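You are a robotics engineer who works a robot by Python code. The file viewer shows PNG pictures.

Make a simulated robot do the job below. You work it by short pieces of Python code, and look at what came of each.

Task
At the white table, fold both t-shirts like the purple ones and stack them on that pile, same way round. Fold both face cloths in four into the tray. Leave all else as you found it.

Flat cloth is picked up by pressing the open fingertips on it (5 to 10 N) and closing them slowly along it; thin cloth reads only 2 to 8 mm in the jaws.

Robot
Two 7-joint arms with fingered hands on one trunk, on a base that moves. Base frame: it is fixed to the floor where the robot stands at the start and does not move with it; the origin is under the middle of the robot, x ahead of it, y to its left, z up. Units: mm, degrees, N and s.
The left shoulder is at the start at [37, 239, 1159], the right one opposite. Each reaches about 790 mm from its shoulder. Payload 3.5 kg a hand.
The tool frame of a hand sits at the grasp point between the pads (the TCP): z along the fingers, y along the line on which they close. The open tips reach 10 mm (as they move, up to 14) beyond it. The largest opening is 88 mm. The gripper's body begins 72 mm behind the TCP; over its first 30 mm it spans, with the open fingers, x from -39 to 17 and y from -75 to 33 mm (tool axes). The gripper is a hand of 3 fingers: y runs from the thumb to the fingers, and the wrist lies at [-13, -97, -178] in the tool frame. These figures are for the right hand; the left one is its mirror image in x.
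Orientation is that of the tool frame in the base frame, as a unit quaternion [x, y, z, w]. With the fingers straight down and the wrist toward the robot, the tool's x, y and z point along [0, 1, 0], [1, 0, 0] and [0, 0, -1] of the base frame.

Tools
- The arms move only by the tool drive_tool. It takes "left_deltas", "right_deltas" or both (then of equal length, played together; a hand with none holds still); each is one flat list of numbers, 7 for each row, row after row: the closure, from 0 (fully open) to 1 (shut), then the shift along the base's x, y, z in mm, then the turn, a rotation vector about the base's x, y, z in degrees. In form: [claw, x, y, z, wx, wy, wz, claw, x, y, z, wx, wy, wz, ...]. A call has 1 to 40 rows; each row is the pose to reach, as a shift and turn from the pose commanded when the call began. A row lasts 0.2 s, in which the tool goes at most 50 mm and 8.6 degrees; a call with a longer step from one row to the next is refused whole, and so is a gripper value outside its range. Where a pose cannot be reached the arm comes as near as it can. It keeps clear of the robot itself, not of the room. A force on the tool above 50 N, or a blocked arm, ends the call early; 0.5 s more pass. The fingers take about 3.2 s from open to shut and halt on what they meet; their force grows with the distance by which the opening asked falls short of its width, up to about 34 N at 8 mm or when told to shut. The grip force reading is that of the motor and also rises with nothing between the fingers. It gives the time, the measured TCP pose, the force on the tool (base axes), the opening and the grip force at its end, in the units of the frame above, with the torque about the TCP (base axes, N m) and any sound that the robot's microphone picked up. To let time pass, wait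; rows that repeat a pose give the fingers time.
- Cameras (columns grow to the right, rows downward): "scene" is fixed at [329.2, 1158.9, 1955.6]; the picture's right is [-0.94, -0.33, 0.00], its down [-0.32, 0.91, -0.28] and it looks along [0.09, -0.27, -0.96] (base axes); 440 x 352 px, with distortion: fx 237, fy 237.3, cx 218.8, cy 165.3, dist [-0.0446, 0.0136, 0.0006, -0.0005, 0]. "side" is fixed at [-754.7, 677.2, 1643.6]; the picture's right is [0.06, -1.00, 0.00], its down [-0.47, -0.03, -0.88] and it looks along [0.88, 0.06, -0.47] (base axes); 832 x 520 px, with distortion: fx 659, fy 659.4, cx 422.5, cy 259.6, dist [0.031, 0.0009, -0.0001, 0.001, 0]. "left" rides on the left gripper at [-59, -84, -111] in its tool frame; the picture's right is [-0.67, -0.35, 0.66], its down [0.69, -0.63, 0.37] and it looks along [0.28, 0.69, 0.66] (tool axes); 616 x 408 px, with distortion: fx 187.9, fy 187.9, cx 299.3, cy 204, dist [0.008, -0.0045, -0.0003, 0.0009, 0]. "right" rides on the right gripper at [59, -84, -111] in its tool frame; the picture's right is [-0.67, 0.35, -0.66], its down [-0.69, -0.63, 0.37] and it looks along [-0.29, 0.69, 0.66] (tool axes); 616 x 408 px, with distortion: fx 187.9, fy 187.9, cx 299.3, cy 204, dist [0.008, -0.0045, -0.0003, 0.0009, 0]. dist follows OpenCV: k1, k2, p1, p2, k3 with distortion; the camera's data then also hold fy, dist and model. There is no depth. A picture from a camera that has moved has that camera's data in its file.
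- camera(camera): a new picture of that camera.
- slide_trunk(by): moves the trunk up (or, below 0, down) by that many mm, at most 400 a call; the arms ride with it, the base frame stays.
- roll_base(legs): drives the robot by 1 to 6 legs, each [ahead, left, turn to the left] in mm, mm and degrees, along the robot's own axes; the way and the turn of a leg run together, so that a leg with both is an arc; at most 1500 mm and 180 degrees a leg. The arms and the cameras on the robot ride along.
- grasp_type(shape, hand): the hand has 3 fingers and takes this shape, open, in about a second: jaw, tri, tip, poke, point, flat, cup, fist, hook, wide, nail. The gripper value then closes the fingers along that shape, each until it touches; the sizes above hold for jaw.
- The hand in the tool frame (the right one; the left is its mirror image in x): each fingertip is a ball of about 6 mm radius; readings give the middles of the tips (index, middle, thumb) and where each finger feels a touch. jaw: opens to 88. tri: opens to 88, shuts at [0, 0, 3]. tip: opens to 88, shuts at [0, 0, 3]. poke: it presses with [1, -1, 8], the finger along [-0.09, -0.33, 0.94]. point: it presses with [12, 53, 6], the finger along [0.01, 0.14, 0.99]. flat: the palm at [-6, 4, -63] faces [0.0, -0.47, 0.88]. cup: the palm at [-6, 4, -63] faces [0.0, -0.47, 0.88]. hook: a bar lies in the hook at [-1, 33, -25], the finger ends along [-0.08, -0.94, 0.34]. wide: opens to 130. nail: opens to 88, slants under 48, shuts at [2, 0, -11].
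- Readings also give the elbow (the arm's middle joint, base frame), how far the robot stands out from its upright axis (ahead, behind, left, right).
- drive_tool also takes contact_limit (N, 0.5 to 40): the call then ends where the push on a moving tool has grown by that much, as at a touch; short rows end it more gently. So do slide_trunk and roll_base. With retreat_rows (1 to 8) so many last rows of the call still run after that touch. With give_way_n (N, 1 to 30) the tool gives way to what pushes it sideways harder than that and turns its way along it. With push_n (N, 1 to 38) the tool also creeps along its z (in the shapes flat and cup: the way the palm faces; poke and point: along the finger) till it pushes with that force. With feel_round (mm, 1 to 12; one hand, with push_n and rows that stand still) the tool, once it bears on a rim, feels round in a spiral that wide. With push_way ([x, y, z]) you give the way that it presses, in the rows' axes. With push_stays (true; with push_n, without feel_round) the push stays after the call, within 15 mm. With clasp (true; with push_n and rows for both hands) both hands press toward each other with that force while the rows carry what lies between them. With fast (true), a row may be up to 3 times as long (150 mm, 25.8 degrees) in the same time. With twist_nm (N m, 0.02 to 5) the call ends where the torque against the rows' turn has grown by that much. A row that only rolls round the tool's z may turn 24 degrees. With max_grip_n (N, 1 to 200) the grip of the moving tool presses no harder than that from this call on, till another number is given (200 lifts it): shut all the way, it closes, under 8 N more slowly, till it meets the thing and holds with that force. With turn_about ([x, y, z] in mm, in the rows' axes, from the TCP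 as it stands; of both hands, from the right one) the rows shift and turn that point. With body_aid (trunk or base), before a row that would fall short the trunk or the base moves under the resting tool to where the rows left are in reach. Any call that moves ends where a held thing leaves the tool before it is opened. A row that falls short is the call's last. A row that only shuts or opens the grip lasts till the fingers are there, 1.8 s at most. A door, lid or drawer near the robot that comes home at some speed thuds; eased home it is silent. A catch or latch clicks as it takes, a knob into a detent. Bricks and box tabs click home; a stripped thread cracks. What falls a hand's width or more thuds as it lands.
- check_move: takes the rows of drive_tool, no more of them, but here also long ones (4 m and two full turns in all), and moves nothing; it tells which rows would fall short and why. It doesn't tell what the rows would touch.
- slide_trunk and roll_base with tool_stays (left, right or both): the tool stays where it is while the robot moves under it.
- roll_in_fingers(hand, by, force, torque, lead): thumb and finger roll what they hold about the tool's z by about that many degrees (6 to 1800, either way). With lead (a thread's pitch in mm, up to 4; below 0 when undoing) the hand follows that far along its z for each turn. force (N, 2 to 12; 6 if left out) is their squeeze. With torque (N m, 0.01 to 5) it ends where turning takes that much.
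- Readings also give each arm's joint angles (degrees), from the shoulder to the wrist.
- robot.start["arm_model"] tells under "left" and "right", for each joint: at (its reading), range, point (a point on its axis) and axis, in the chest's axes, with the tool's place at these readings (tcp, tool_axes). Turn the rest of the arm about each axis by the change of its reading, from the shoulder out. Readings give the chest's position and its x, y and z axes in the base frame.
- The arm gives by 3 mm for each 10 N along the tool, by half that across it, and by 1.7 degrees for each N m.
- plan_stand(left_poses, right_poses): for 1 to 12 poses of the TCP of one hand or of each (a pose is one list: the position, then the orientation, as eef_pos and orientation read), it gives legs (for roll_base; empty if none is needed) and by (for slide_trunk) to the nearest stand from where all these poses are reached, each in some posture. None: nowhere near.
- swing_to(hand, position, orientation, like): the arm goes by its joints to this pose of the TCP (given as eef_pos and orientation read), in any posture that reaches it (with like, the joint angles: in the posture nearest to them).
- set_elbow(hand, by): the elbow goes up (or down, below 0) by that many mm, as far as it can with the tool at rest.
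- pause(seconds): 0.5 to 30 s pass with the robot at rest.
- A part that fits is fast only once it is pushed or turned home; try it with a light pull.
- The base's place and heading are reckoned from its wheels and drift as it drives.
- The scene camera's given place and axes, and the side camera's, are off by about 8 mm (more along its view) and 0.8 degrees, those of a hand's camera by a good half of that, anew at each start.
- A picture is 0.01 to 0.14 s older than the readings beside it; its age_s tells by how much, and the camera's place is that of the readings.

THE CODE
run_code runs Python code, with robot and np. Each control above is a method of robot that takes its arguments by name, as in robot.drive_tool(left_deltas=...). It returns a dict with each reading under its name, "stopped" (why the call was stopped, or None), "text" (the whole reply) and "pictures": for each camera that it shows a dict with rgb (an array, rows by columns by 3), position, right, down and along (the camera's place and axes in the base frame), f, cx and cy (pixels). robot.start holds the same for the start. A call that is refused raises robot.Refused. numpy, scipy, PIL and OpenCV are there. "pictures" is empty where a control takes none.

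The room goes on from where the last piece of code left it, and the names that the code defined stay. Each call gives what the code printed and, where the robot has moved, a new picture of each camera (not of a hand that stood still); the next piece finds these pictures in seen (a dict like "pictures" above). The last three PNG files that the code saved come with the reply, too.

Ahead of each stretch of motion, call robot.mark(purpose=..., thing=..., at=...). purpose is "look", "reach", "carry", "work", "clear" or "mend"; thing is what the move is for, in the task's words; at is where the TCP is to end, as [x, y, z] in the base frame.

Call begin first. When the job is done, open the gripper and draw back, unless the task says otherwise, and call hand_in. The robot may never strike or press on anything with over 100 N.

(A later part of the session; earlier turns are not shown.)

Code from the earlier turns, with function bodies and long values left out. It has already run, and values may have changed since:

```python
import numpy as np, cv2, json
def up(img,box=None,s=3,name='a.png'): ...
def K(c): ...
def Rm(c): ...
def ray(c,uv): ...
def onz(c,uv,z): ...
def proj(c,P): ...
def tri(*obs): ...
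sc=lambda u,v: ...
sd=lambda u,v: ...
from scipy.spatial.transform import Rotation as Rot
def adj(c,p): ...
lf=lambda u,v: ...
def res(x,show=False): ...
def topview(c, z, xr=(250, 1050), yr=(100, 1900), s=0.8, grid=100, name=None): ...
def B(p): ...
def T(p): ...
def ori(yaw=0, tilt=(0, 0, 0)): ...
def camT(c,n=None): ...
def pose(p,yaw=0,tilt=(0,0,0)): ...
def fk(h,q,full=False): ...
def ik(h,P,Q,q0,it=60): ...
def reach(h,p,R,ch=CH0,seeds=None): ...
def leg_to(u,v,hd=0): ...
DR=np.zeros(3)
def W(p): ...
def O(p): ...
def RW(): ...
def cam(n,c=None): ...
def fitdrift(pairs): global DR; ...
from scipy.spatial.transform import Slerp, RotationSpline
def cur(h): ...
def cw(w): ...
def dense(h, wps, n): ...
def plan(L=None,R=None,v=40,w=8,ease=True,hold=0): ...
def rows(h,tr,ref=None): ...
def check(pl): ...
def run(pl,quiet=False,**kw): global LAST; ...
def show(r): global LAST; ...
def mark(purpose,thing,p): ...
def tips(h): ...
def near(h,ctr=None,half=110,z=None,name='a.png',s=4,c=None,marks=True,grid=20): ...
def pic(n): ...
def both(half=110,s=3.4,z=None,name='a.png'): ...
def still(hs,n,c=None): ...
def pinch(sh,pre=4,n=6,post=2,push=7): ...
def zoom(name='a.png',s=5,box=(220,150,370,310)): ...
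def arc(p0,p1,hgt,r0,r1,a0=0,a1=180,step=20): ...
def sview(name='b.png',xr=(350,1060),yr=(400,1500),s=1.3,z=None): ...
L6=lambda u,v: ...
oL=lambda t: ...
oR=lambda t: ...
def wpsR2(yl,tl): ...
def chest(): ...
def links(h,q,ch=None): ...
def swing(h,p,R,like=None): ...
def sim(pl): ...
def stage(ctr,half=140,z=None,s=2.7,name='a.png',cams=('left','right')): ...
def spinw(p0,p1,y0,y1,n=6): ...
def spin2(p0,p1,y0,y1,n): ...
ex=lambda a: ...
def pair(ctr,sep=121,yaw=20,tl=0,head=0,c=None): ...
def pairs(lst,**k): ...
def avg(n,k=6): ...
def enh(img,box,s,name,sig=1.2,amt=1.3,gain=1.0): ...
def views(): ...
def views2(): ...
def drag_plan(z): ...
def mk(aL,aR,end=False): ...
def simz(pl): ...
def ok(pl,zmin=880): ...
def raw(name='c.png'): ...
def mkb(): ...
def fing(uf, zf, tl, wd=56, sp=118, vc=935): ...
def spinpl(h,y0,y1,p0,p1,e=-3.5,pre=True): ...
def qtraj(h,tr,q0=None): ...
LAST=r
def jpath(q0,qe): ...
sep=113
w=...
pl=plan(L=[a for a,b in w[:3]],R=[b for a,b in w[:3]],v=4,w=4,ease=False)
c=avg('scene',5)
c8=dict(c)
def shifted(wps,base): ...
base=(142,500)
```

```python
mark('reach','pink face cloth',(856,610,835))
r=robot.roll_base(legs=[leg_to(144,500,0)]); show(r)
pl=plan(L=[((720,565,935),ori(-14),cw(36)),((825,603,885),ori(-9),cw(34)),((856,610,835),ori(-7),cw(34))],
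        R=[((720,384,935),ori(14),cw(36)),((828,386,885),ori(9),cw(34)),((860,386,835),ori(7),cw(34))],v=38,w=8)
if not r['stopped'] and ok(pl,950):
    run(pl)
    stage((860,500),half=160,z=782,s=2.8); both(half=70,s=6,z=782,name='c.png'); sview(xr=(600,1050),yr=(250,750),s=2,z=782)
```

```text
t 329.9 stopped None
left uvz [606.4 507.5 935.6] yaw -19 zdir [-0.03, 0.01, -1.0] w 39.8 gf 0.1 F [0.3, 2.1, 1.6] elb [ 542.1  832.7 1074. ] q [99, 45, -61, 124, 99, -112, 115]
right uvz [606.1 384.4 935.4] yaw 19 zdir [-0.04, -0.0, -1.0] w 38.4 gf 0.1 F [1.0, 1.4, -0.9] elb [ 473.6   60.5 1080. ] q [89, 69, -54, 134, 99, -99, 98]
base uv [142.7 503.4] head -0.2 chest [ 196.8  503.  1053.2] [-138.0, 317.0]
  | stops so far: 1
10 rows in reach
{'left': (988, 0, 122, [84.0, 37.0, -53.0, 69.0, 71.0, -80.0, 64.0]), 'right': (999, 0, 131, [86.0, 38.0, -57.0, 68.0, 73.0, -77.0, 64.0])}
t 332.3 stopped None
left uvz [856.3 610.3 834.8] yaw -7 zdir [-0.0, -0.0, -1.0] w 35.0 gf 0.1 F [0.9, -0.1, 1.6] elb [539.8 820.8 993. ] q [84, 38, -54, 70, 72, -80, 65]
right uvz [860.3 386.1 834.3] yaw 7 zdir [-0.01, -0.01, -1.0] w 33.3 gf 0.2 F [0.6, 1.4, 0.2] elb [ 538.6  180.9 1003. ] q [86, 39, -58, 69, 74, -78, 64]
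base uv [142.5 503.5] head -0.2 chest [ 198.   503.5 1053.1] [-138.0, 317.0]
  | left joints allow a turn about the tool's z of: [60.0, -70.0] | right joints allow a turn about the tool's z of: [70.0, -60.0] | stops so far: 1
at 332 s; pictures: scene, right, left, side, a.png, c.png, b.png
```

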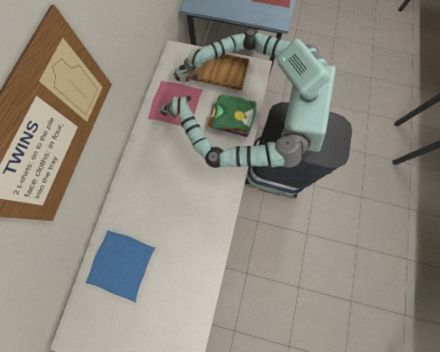

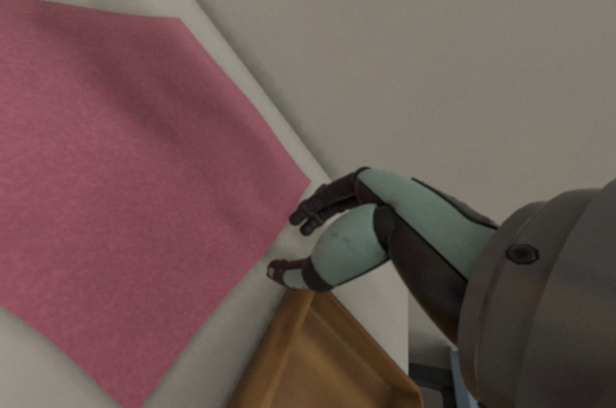

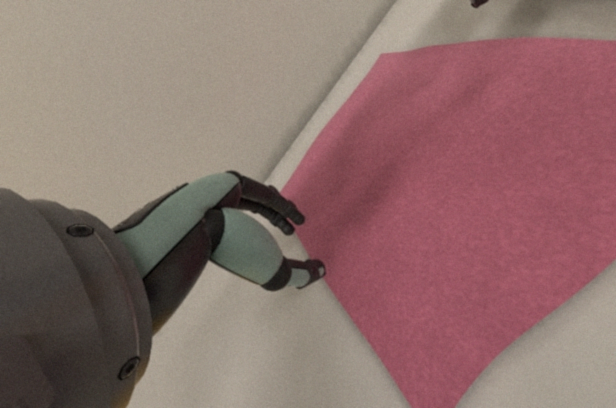

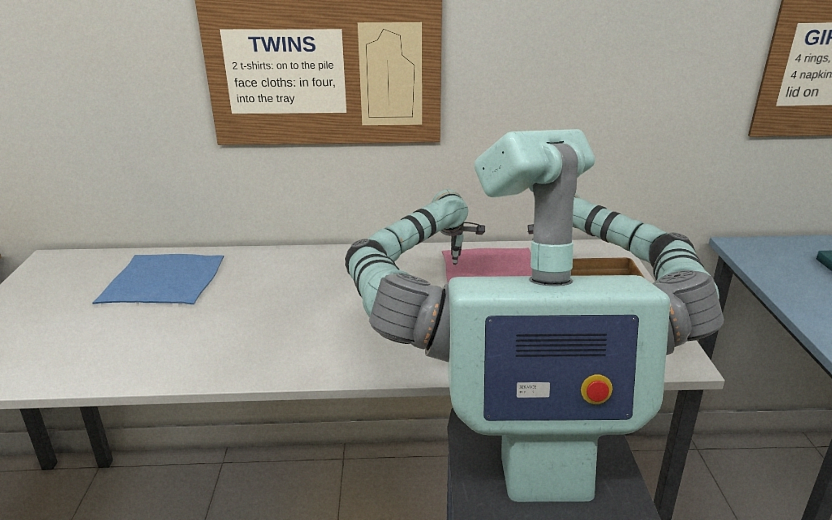

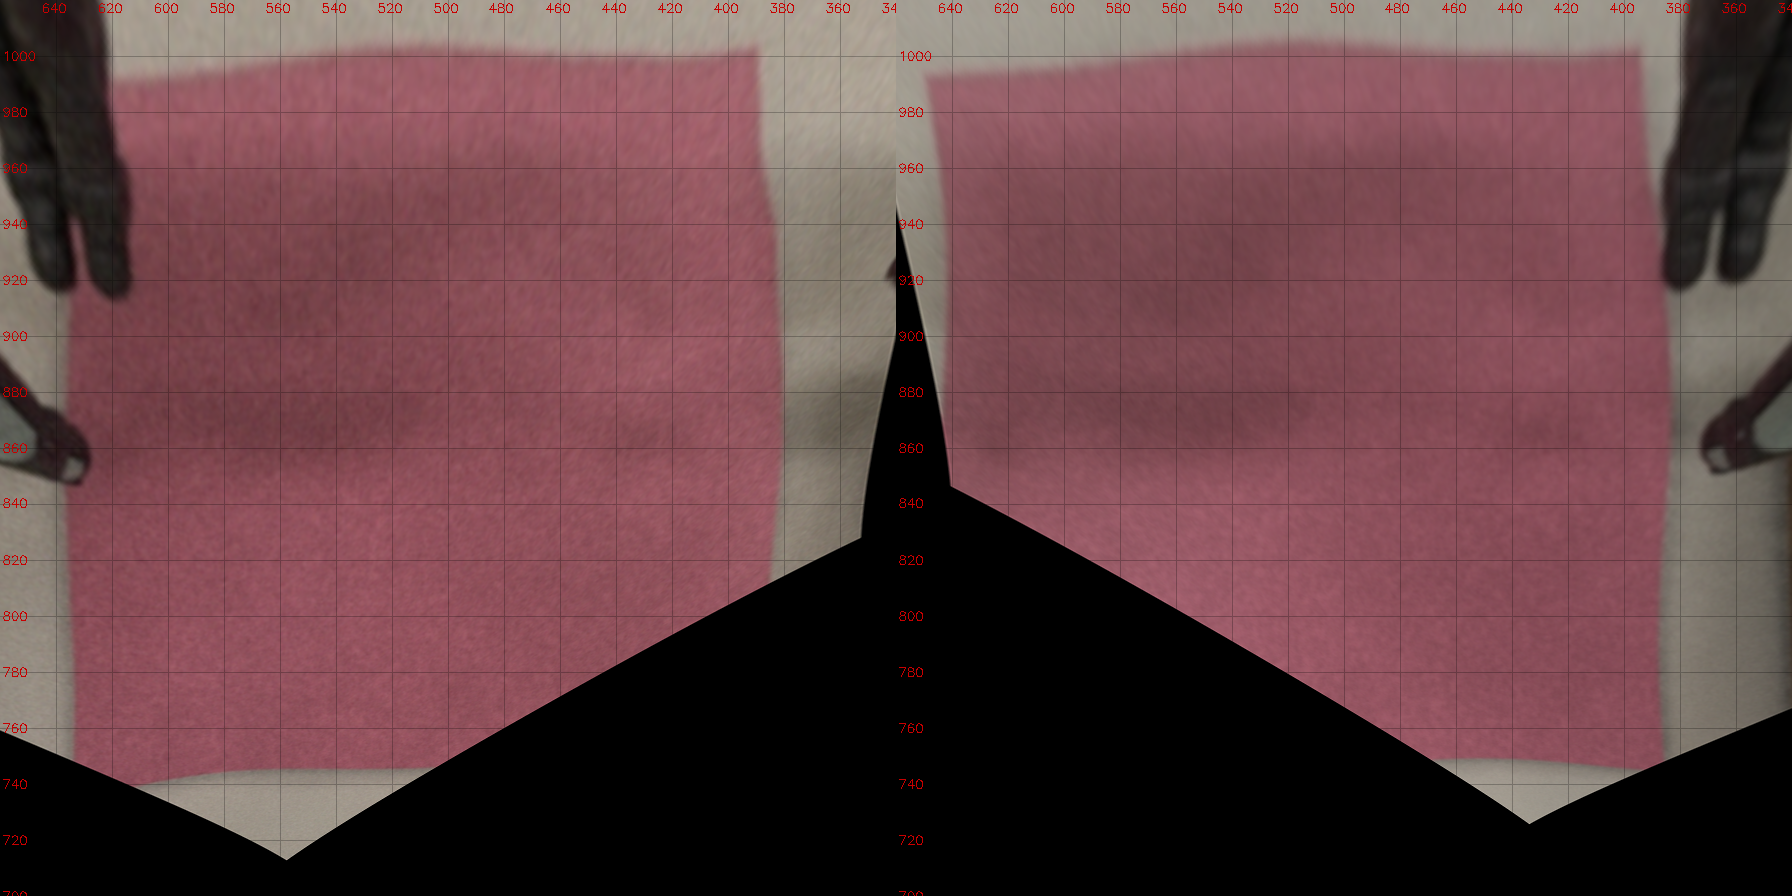

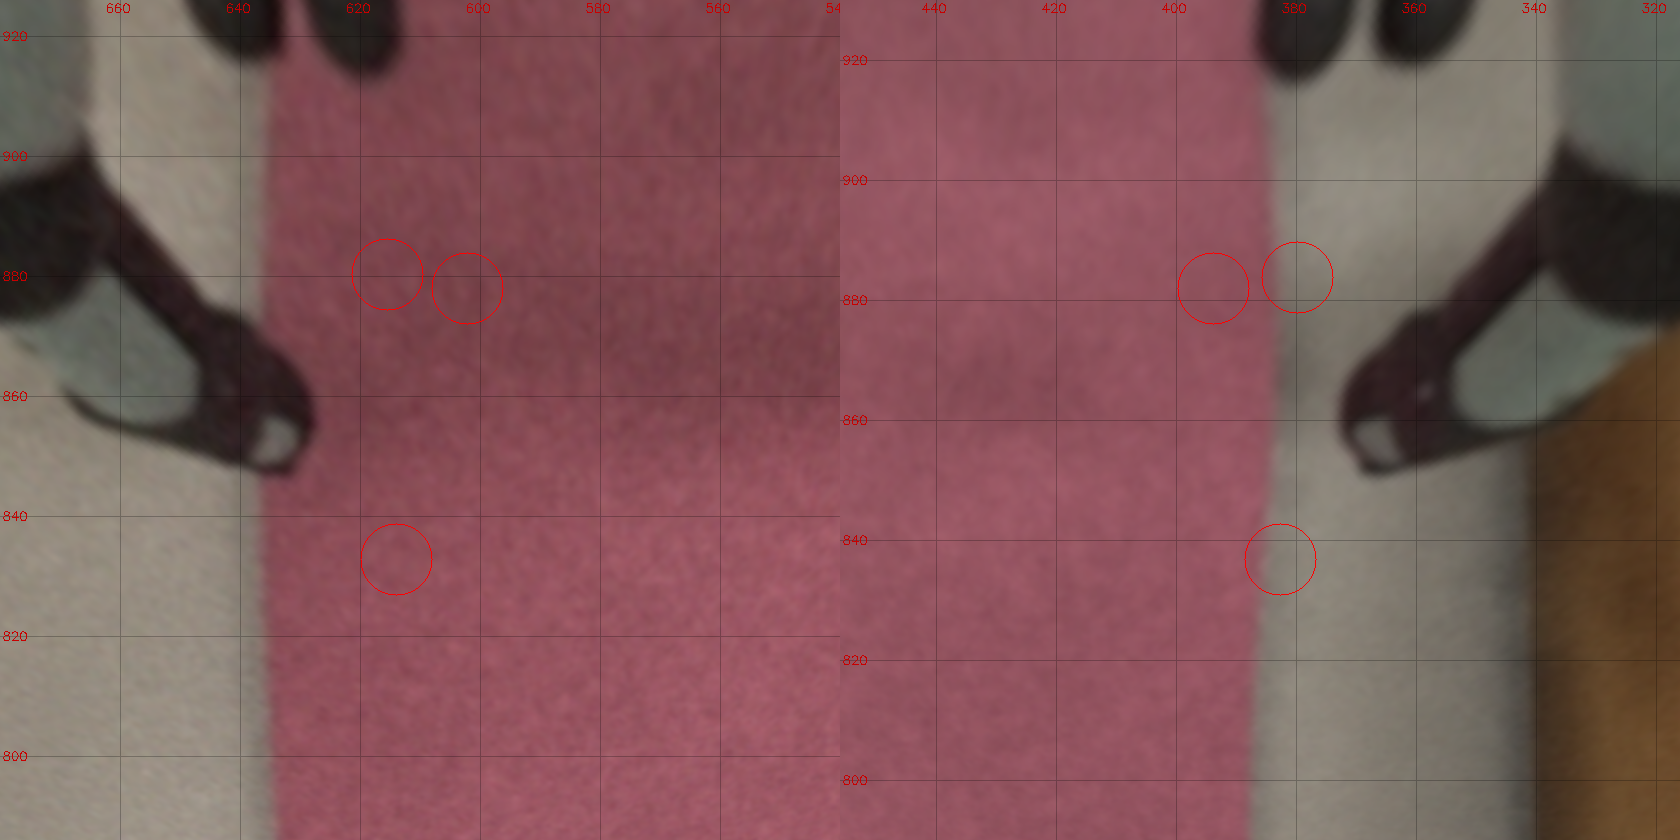

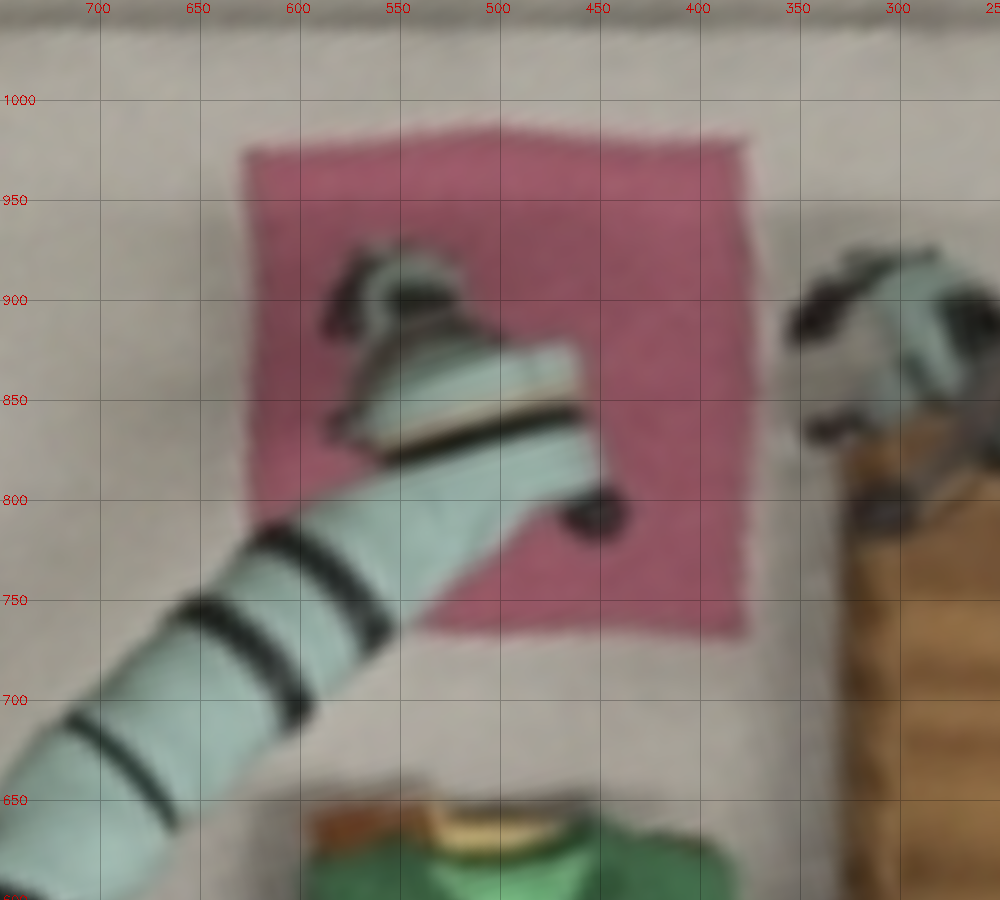

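```python
fitdrift([((745,386),(729,376)),((864,636),(850,623)),((999,392),(981,377)),((739,633),(725,626)),((872,383),(855,372))])
show(LAST)
stage((850,500),half=160,z=783,s=2.8)
```

```text
drift [ -2.1 -12.4  -1.8] res [-1.5  0.5  0.8  1.4  0.6  1.1  0.8 -2.4 -0.6 -0.7]
t 332.3 stopped None
left uvz [842.7 598.9 834.8] yaw -8 zdir [-0.0, -0.0, -1.0] w 35.0 gf 0.1 F [0.9, -0.1, 1.6] elb [529.8 814.8 993. ] q [84, 38, -54, 70, 72, -80, 65]
right uvz [842.7 374.7 834.3] yaw 6 zdir [-0.01, -0.01, -1.0] w 33.3 gf 0.2 F [0.6, 1.4, 0.2] elb [ 517.5  175.  1003. ] q [86, 39, -58, 69, 74, -78, 64]
base uv [127.1 504.4] head -1.2 chest [ 182.6  503.4 1053.1] [-138.0, 317.0]
  | left joints allow a turn about the tool's z of: [60.0, -70.0] | right joints allow a turn about the tool's z of: [70.0, -60.0] | stops so far: 1
at 332 s; pictures: a.png
```

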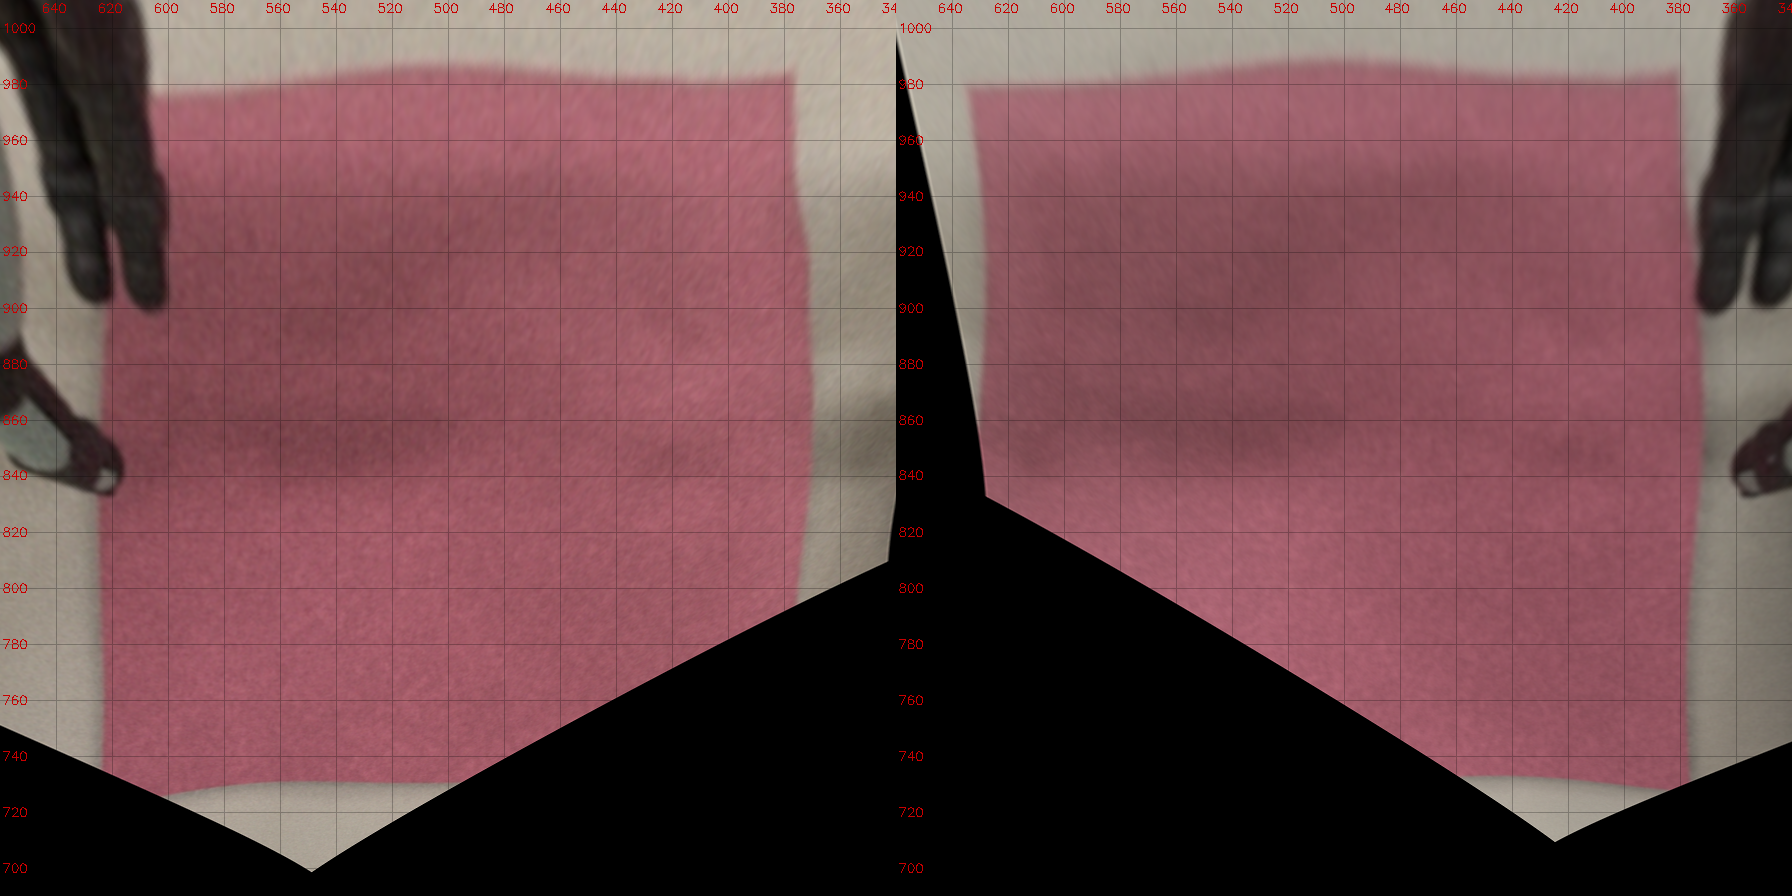

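```python
pl=plan(L=[((850,607,812),ori(-6),cw(34)),((851,607,793),ori(-5),cw(34))],R=[((856,388,812),ori(6),cw(34)),((857,389,793),ori(6),cw(34))],v=13,w=6)
if ok(pl,930):
    mark('reach','pink face cloth',(851,607,790)); run(pl,quiet=True)
    pinch({'left':(0,0),'right':(0,0)},pre=3,n=8,push=7)
    stage((850,500),half=160,z=783,s=2.8); zoom('c.png'); sview(xr=(600,1050),yr=(250,750),s=2,z=782)
```

```text
5 rows in reach
{'left': (973, 0, 69, [82.0, 35.0, -56.0, 65.0, 67.0, -74.0, 65.0]), 'right': (982, 0, 66, [85.0, 32.0, -59.0, 59.0, 69.0, -70.0, 60.0])}
t 338.1 stopped None
left uvz [850.3 606.7 792. ] yaw -5 zdir [0.01, -0.0, -1.0] w 6.5 gf 12.3 F [1.3, -1.3, 6.9] elb [525.6 806.3 973. ] q [82, 35, -56, 65, 66, -75, 66]
right uvz [857.2 390.3 791.3] yaw 6 zdir [0.01, 0.01, -1.0] w 9.2 gf 12.7 F [0.8, 1.6, 7.7] elb [521.3 203.8 982. ] q [84, 33, -59, 59, 69, -69, 60]
base uv [127.1 504.4] head -1.2 chest [ 180.1  503.3 1053.3] [-138.0, 317.0]
  | left joints allow a turn about the tool's z of: [60.0, -60.0] | right joints allow a turn about the tool's z of: [50.0, -50.0] | stops so far: 1
at 338 s; pictures: scene, right, left, side, a.png, c.png, b.png
```

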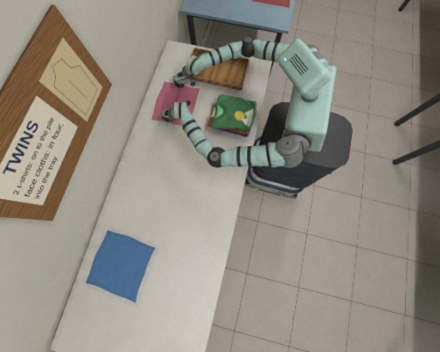

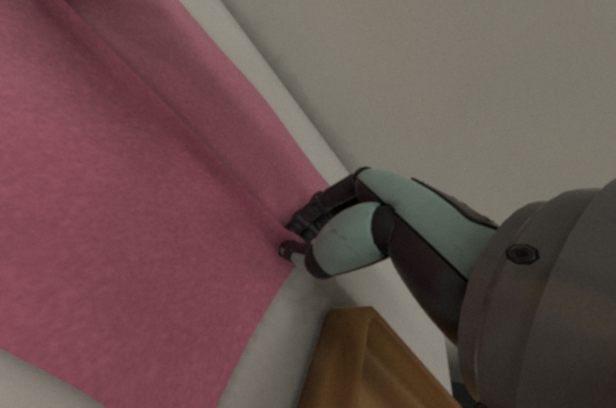

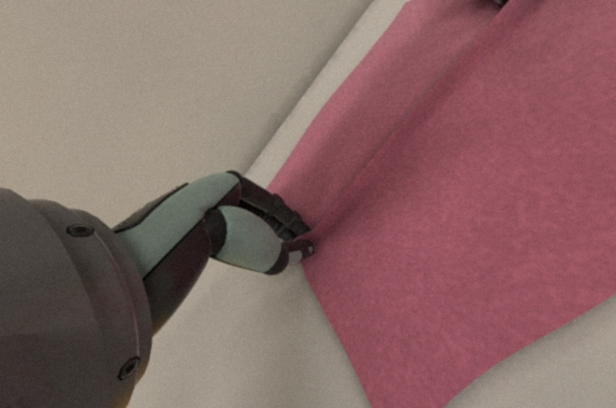

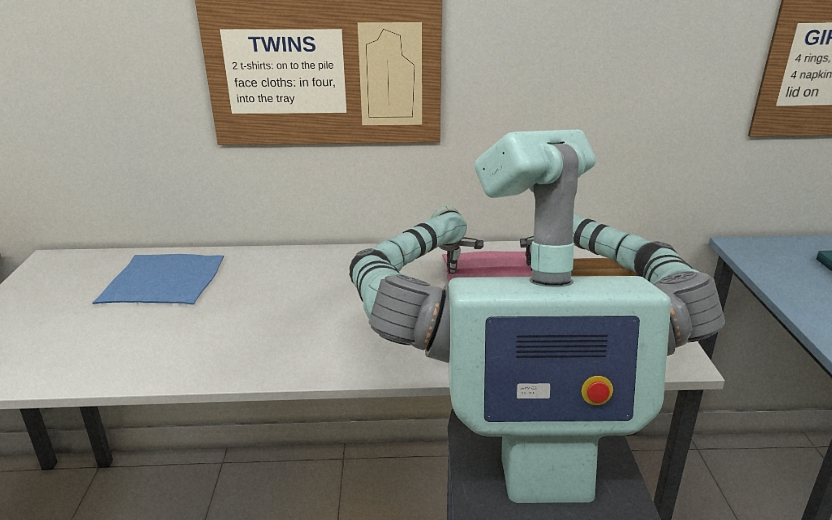

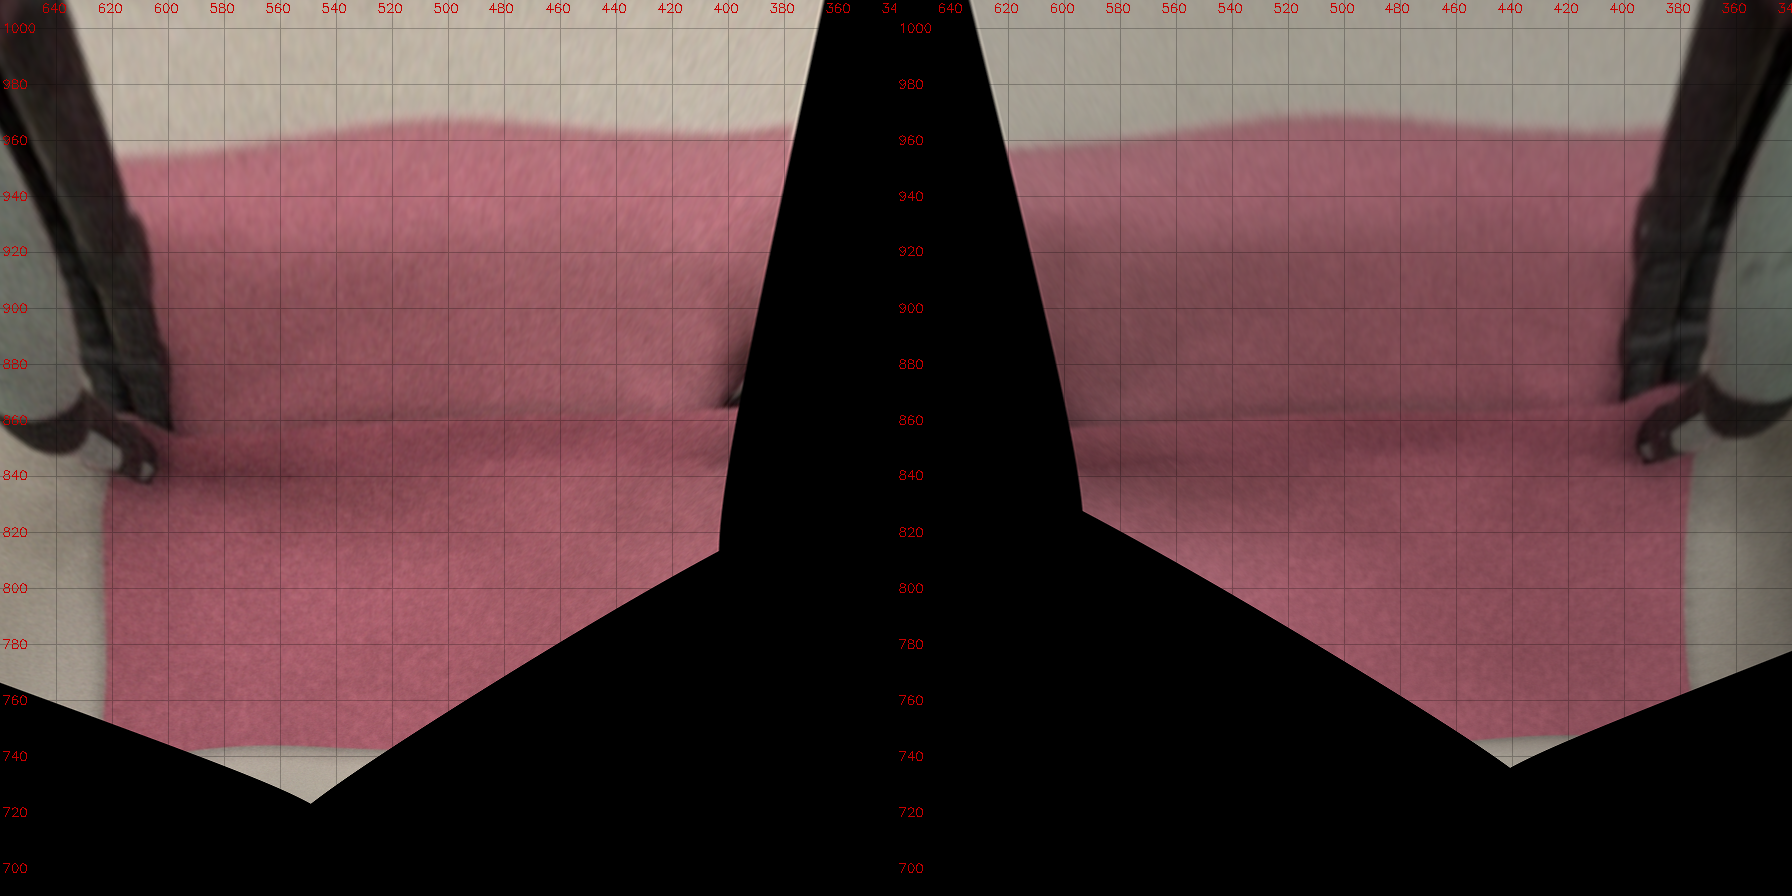

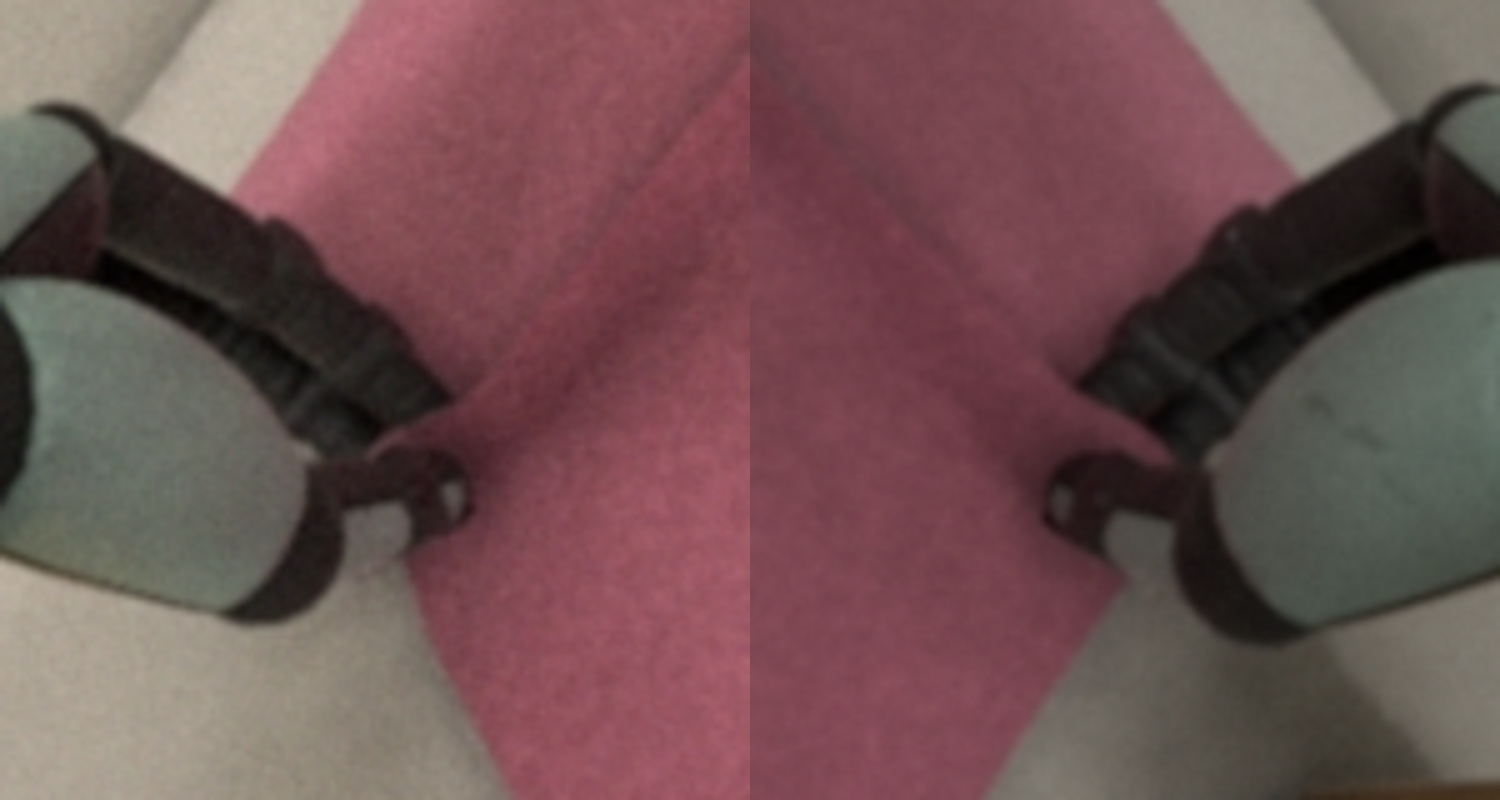

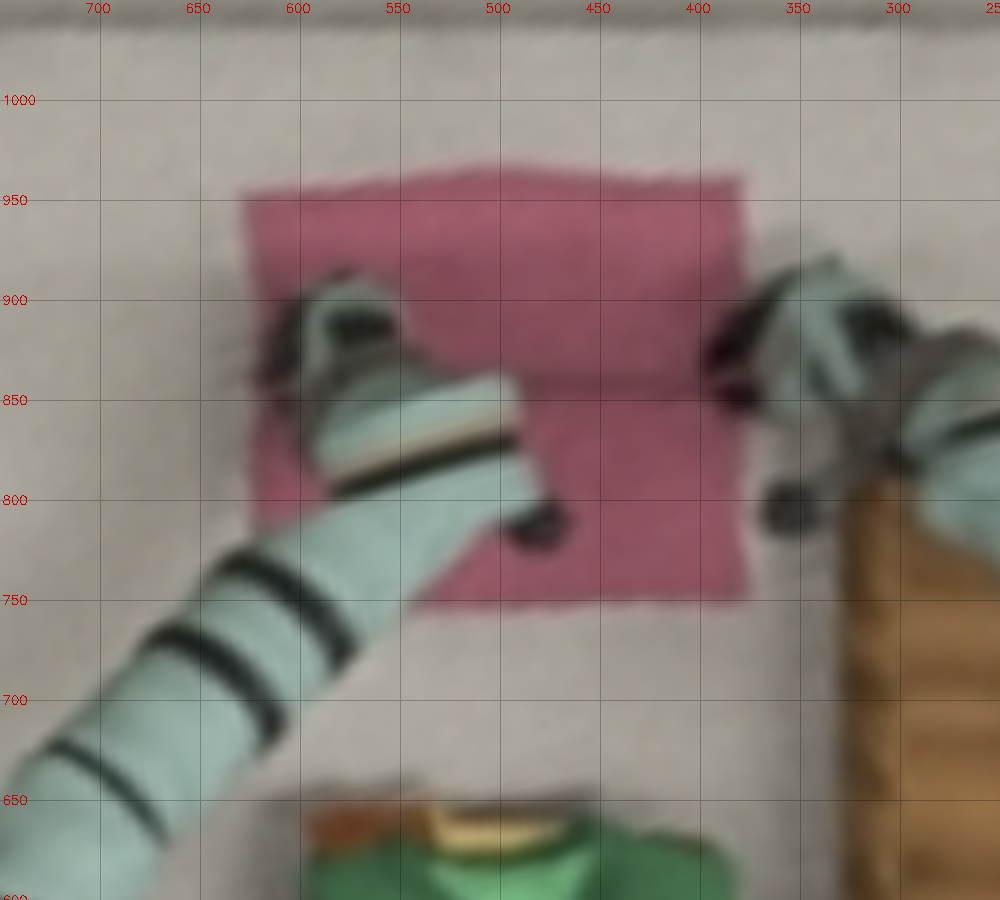

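```python
sepP=217; vP=498.5
pl=plan(**pairs([((853,vP,840),sepP,5.5,0,1.5),((850,vP,925),sepP,6,-8,1)],c=1),v=18,w=5)
if ok(pl,930):
    mark('work','pink face cloth',(705,607,797)); run(pl)
    raw(); sview(xr=(600,1050),yr=(250,750),s=2,z=800)
    enh(avg('side',3)['rgb'],(410,190,610,300),6,'a.png',amt=.4)
```

```text
9 rows in reach
{'left': (976, 0, 77, [89.0, 42.0, -52.0, 77.0, 71.0, -86.0, 72.0]), 'right': (984, 0, 72, [92.0, 40.0, -55.0, 72.0, 73.0, -81.0, 67.0])}
t 340.3 stopped None
left uvz [849.2 607.3 922.7] yaw -5 zdir [0.13, 0.0, -0.99] w 6.5 gf 11.8 F [1.1, 0.1, 1.8] elb [ 530.5  827.9 1024.1] q [89, 42, -50, 77, 71, -88, 72]
right uvz [851.9 389.  920.9] yaw 7 zdir [0.14, -0.0, -0.99] w 8.8 gf 11.5 F [1.9, 2.1, -1.2] elb [ 521.4  173.5 1032. ] q [91, 41, -54, 74, 72, -82, 67]
base uv [127.1 504.4] head -1.2 chest [ 182.5  503.4 1053.1] [-138.0, 317.0]
  | left joints allow a turn about the tool's z of: [80.0, -80.0] | right joints allow a turn about the tool's z of: [80.0, -70.0] | stops so far: 1
at 342 s; pictures: scene, right, left, side, c.png, b.png, a.png
```

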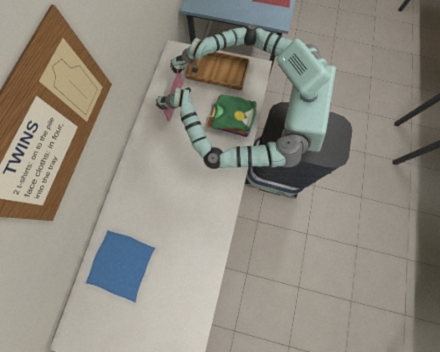

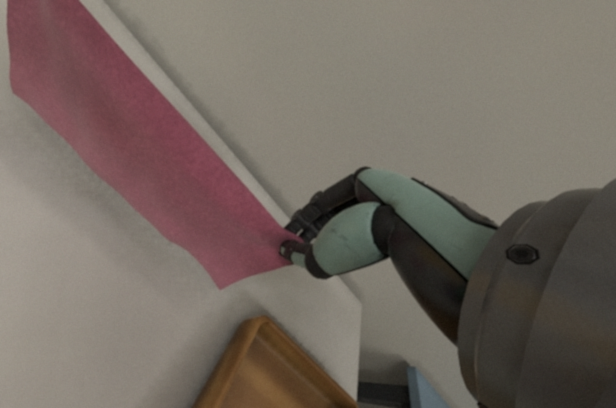

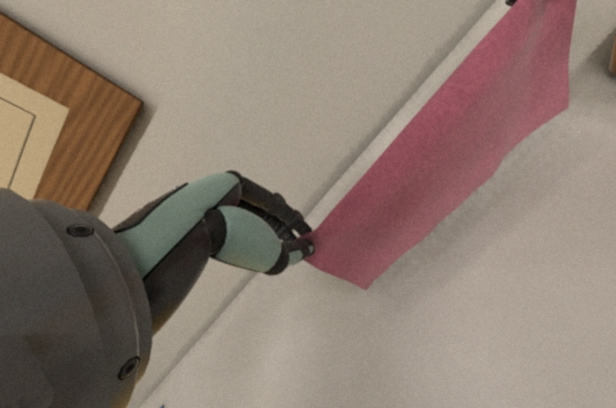

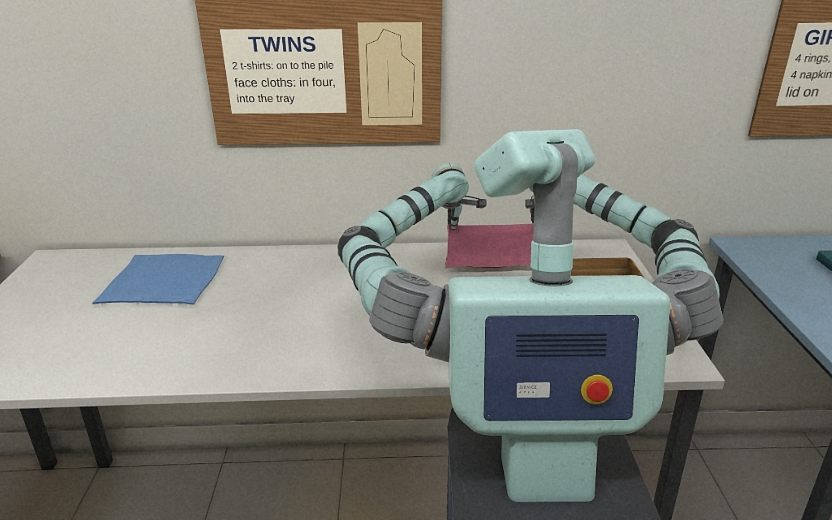

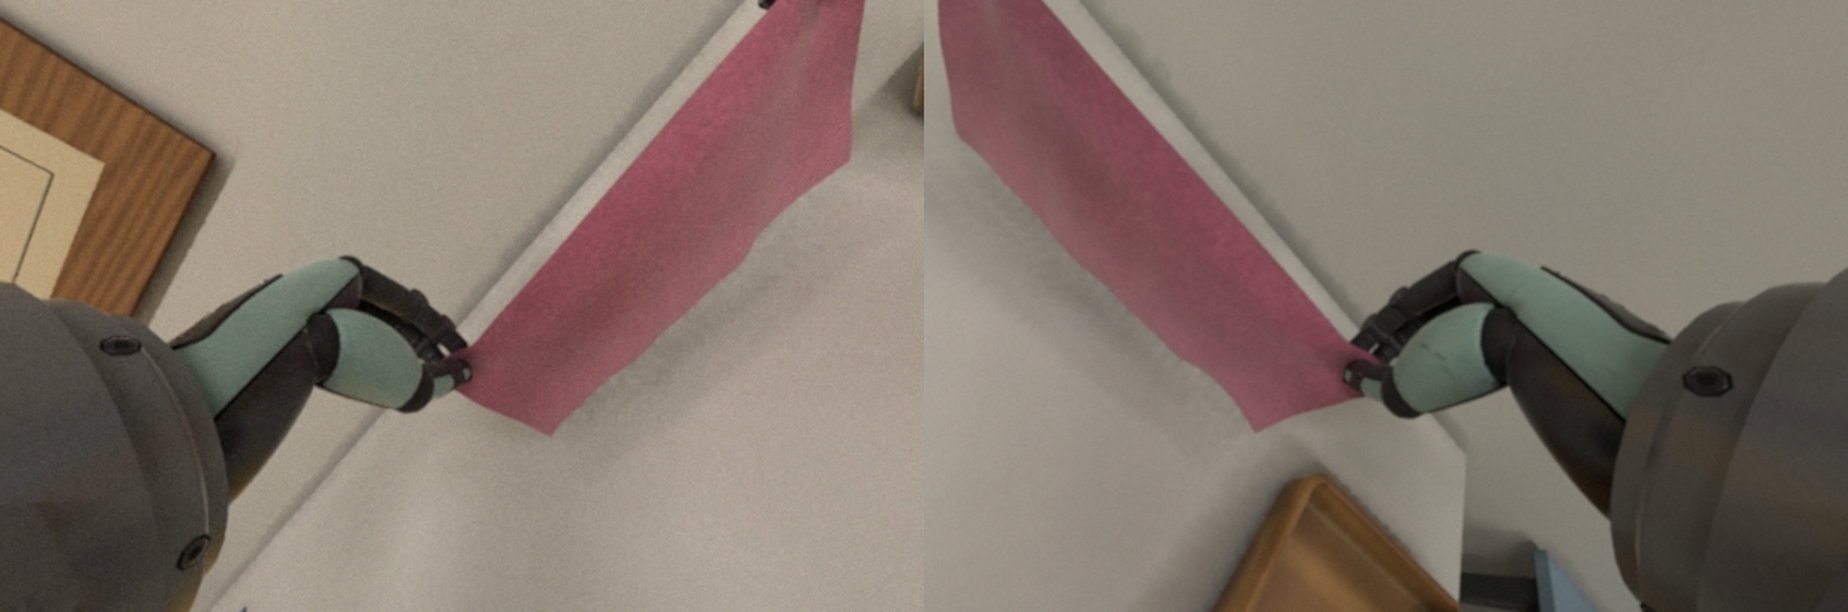

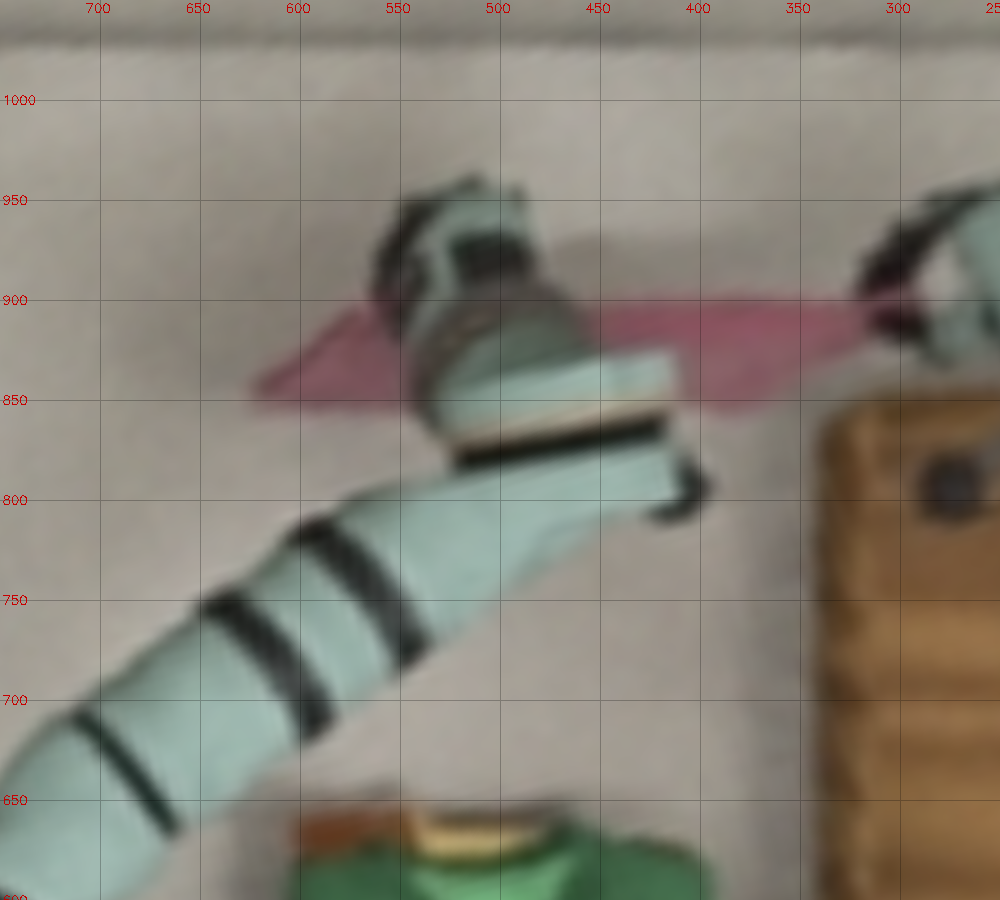

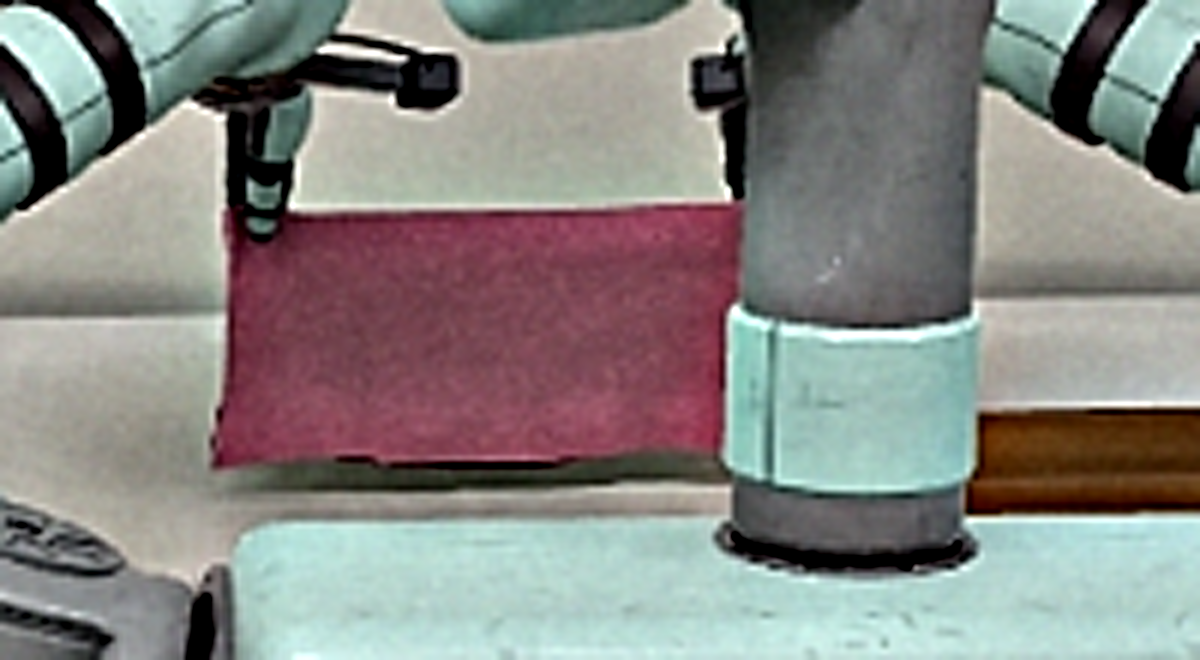

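```python
pl=plan(**pairs([((842,vP,906),sepP,6,-12,0.5),((814,vP,889),sepP,6,-14,0),((780,vP,861),sepP,6,-14,0),((753,vP,827),sepP,6,-11,0),((735,vP,794),sepP,6,-8,0)],c=1),v=14,w=5)
if ok(pl,930):
    mark('work','pink face cloth',(735,607,794)); run(pl)
    raw(); sview(xr=(600,1050),yr=(250,750),s=2,z=785); stage((790,500),half=160,z=786,s=2.8)
```

```text
14 rows in reach
{'left': (945, 0, 106, [69.0, 48.0, -56.0, 106.0, 55.0, -89.0, 92.0]), 'right': (955, 0, 105, [72.0, 48.0, -60.0, 105.0, 56.0, -86.0, 92.0])}
t 345.0 stopped None
left uvz [733.6 607.1 794.8] yaw -6 zdir [0.15, -0.0, -0.99] w 6.5 gf 11.8 F [1.8, 0.3, 5.6] elb [482.8 887.6 947. ] q [69, 48, -56, 107, 55, -90, 94]
right uvz [734.3 390.3 794.9] yaw 6 zdir [0.14, -0.0, -0.99] w 4.8 gf 12.1 F [0.4, 2.6, 3.1] elb [477.2 113.7 961. ] q [73, 48, -60, 105, 56, -86, 92]
base uv [127.1 504.4] head -1.2 chest [ 181.2  503.5 1053.4] [-138.0, 317.0]
  | left joints allow a turn about the tool's z of: [290.0, -60.0] | right joints allow a turn about the tool's z of: [60.0, -280.0] | stops so far: 1
at 345 s; pictures: scene, right, left, side, c.png, b.png, a.png
```

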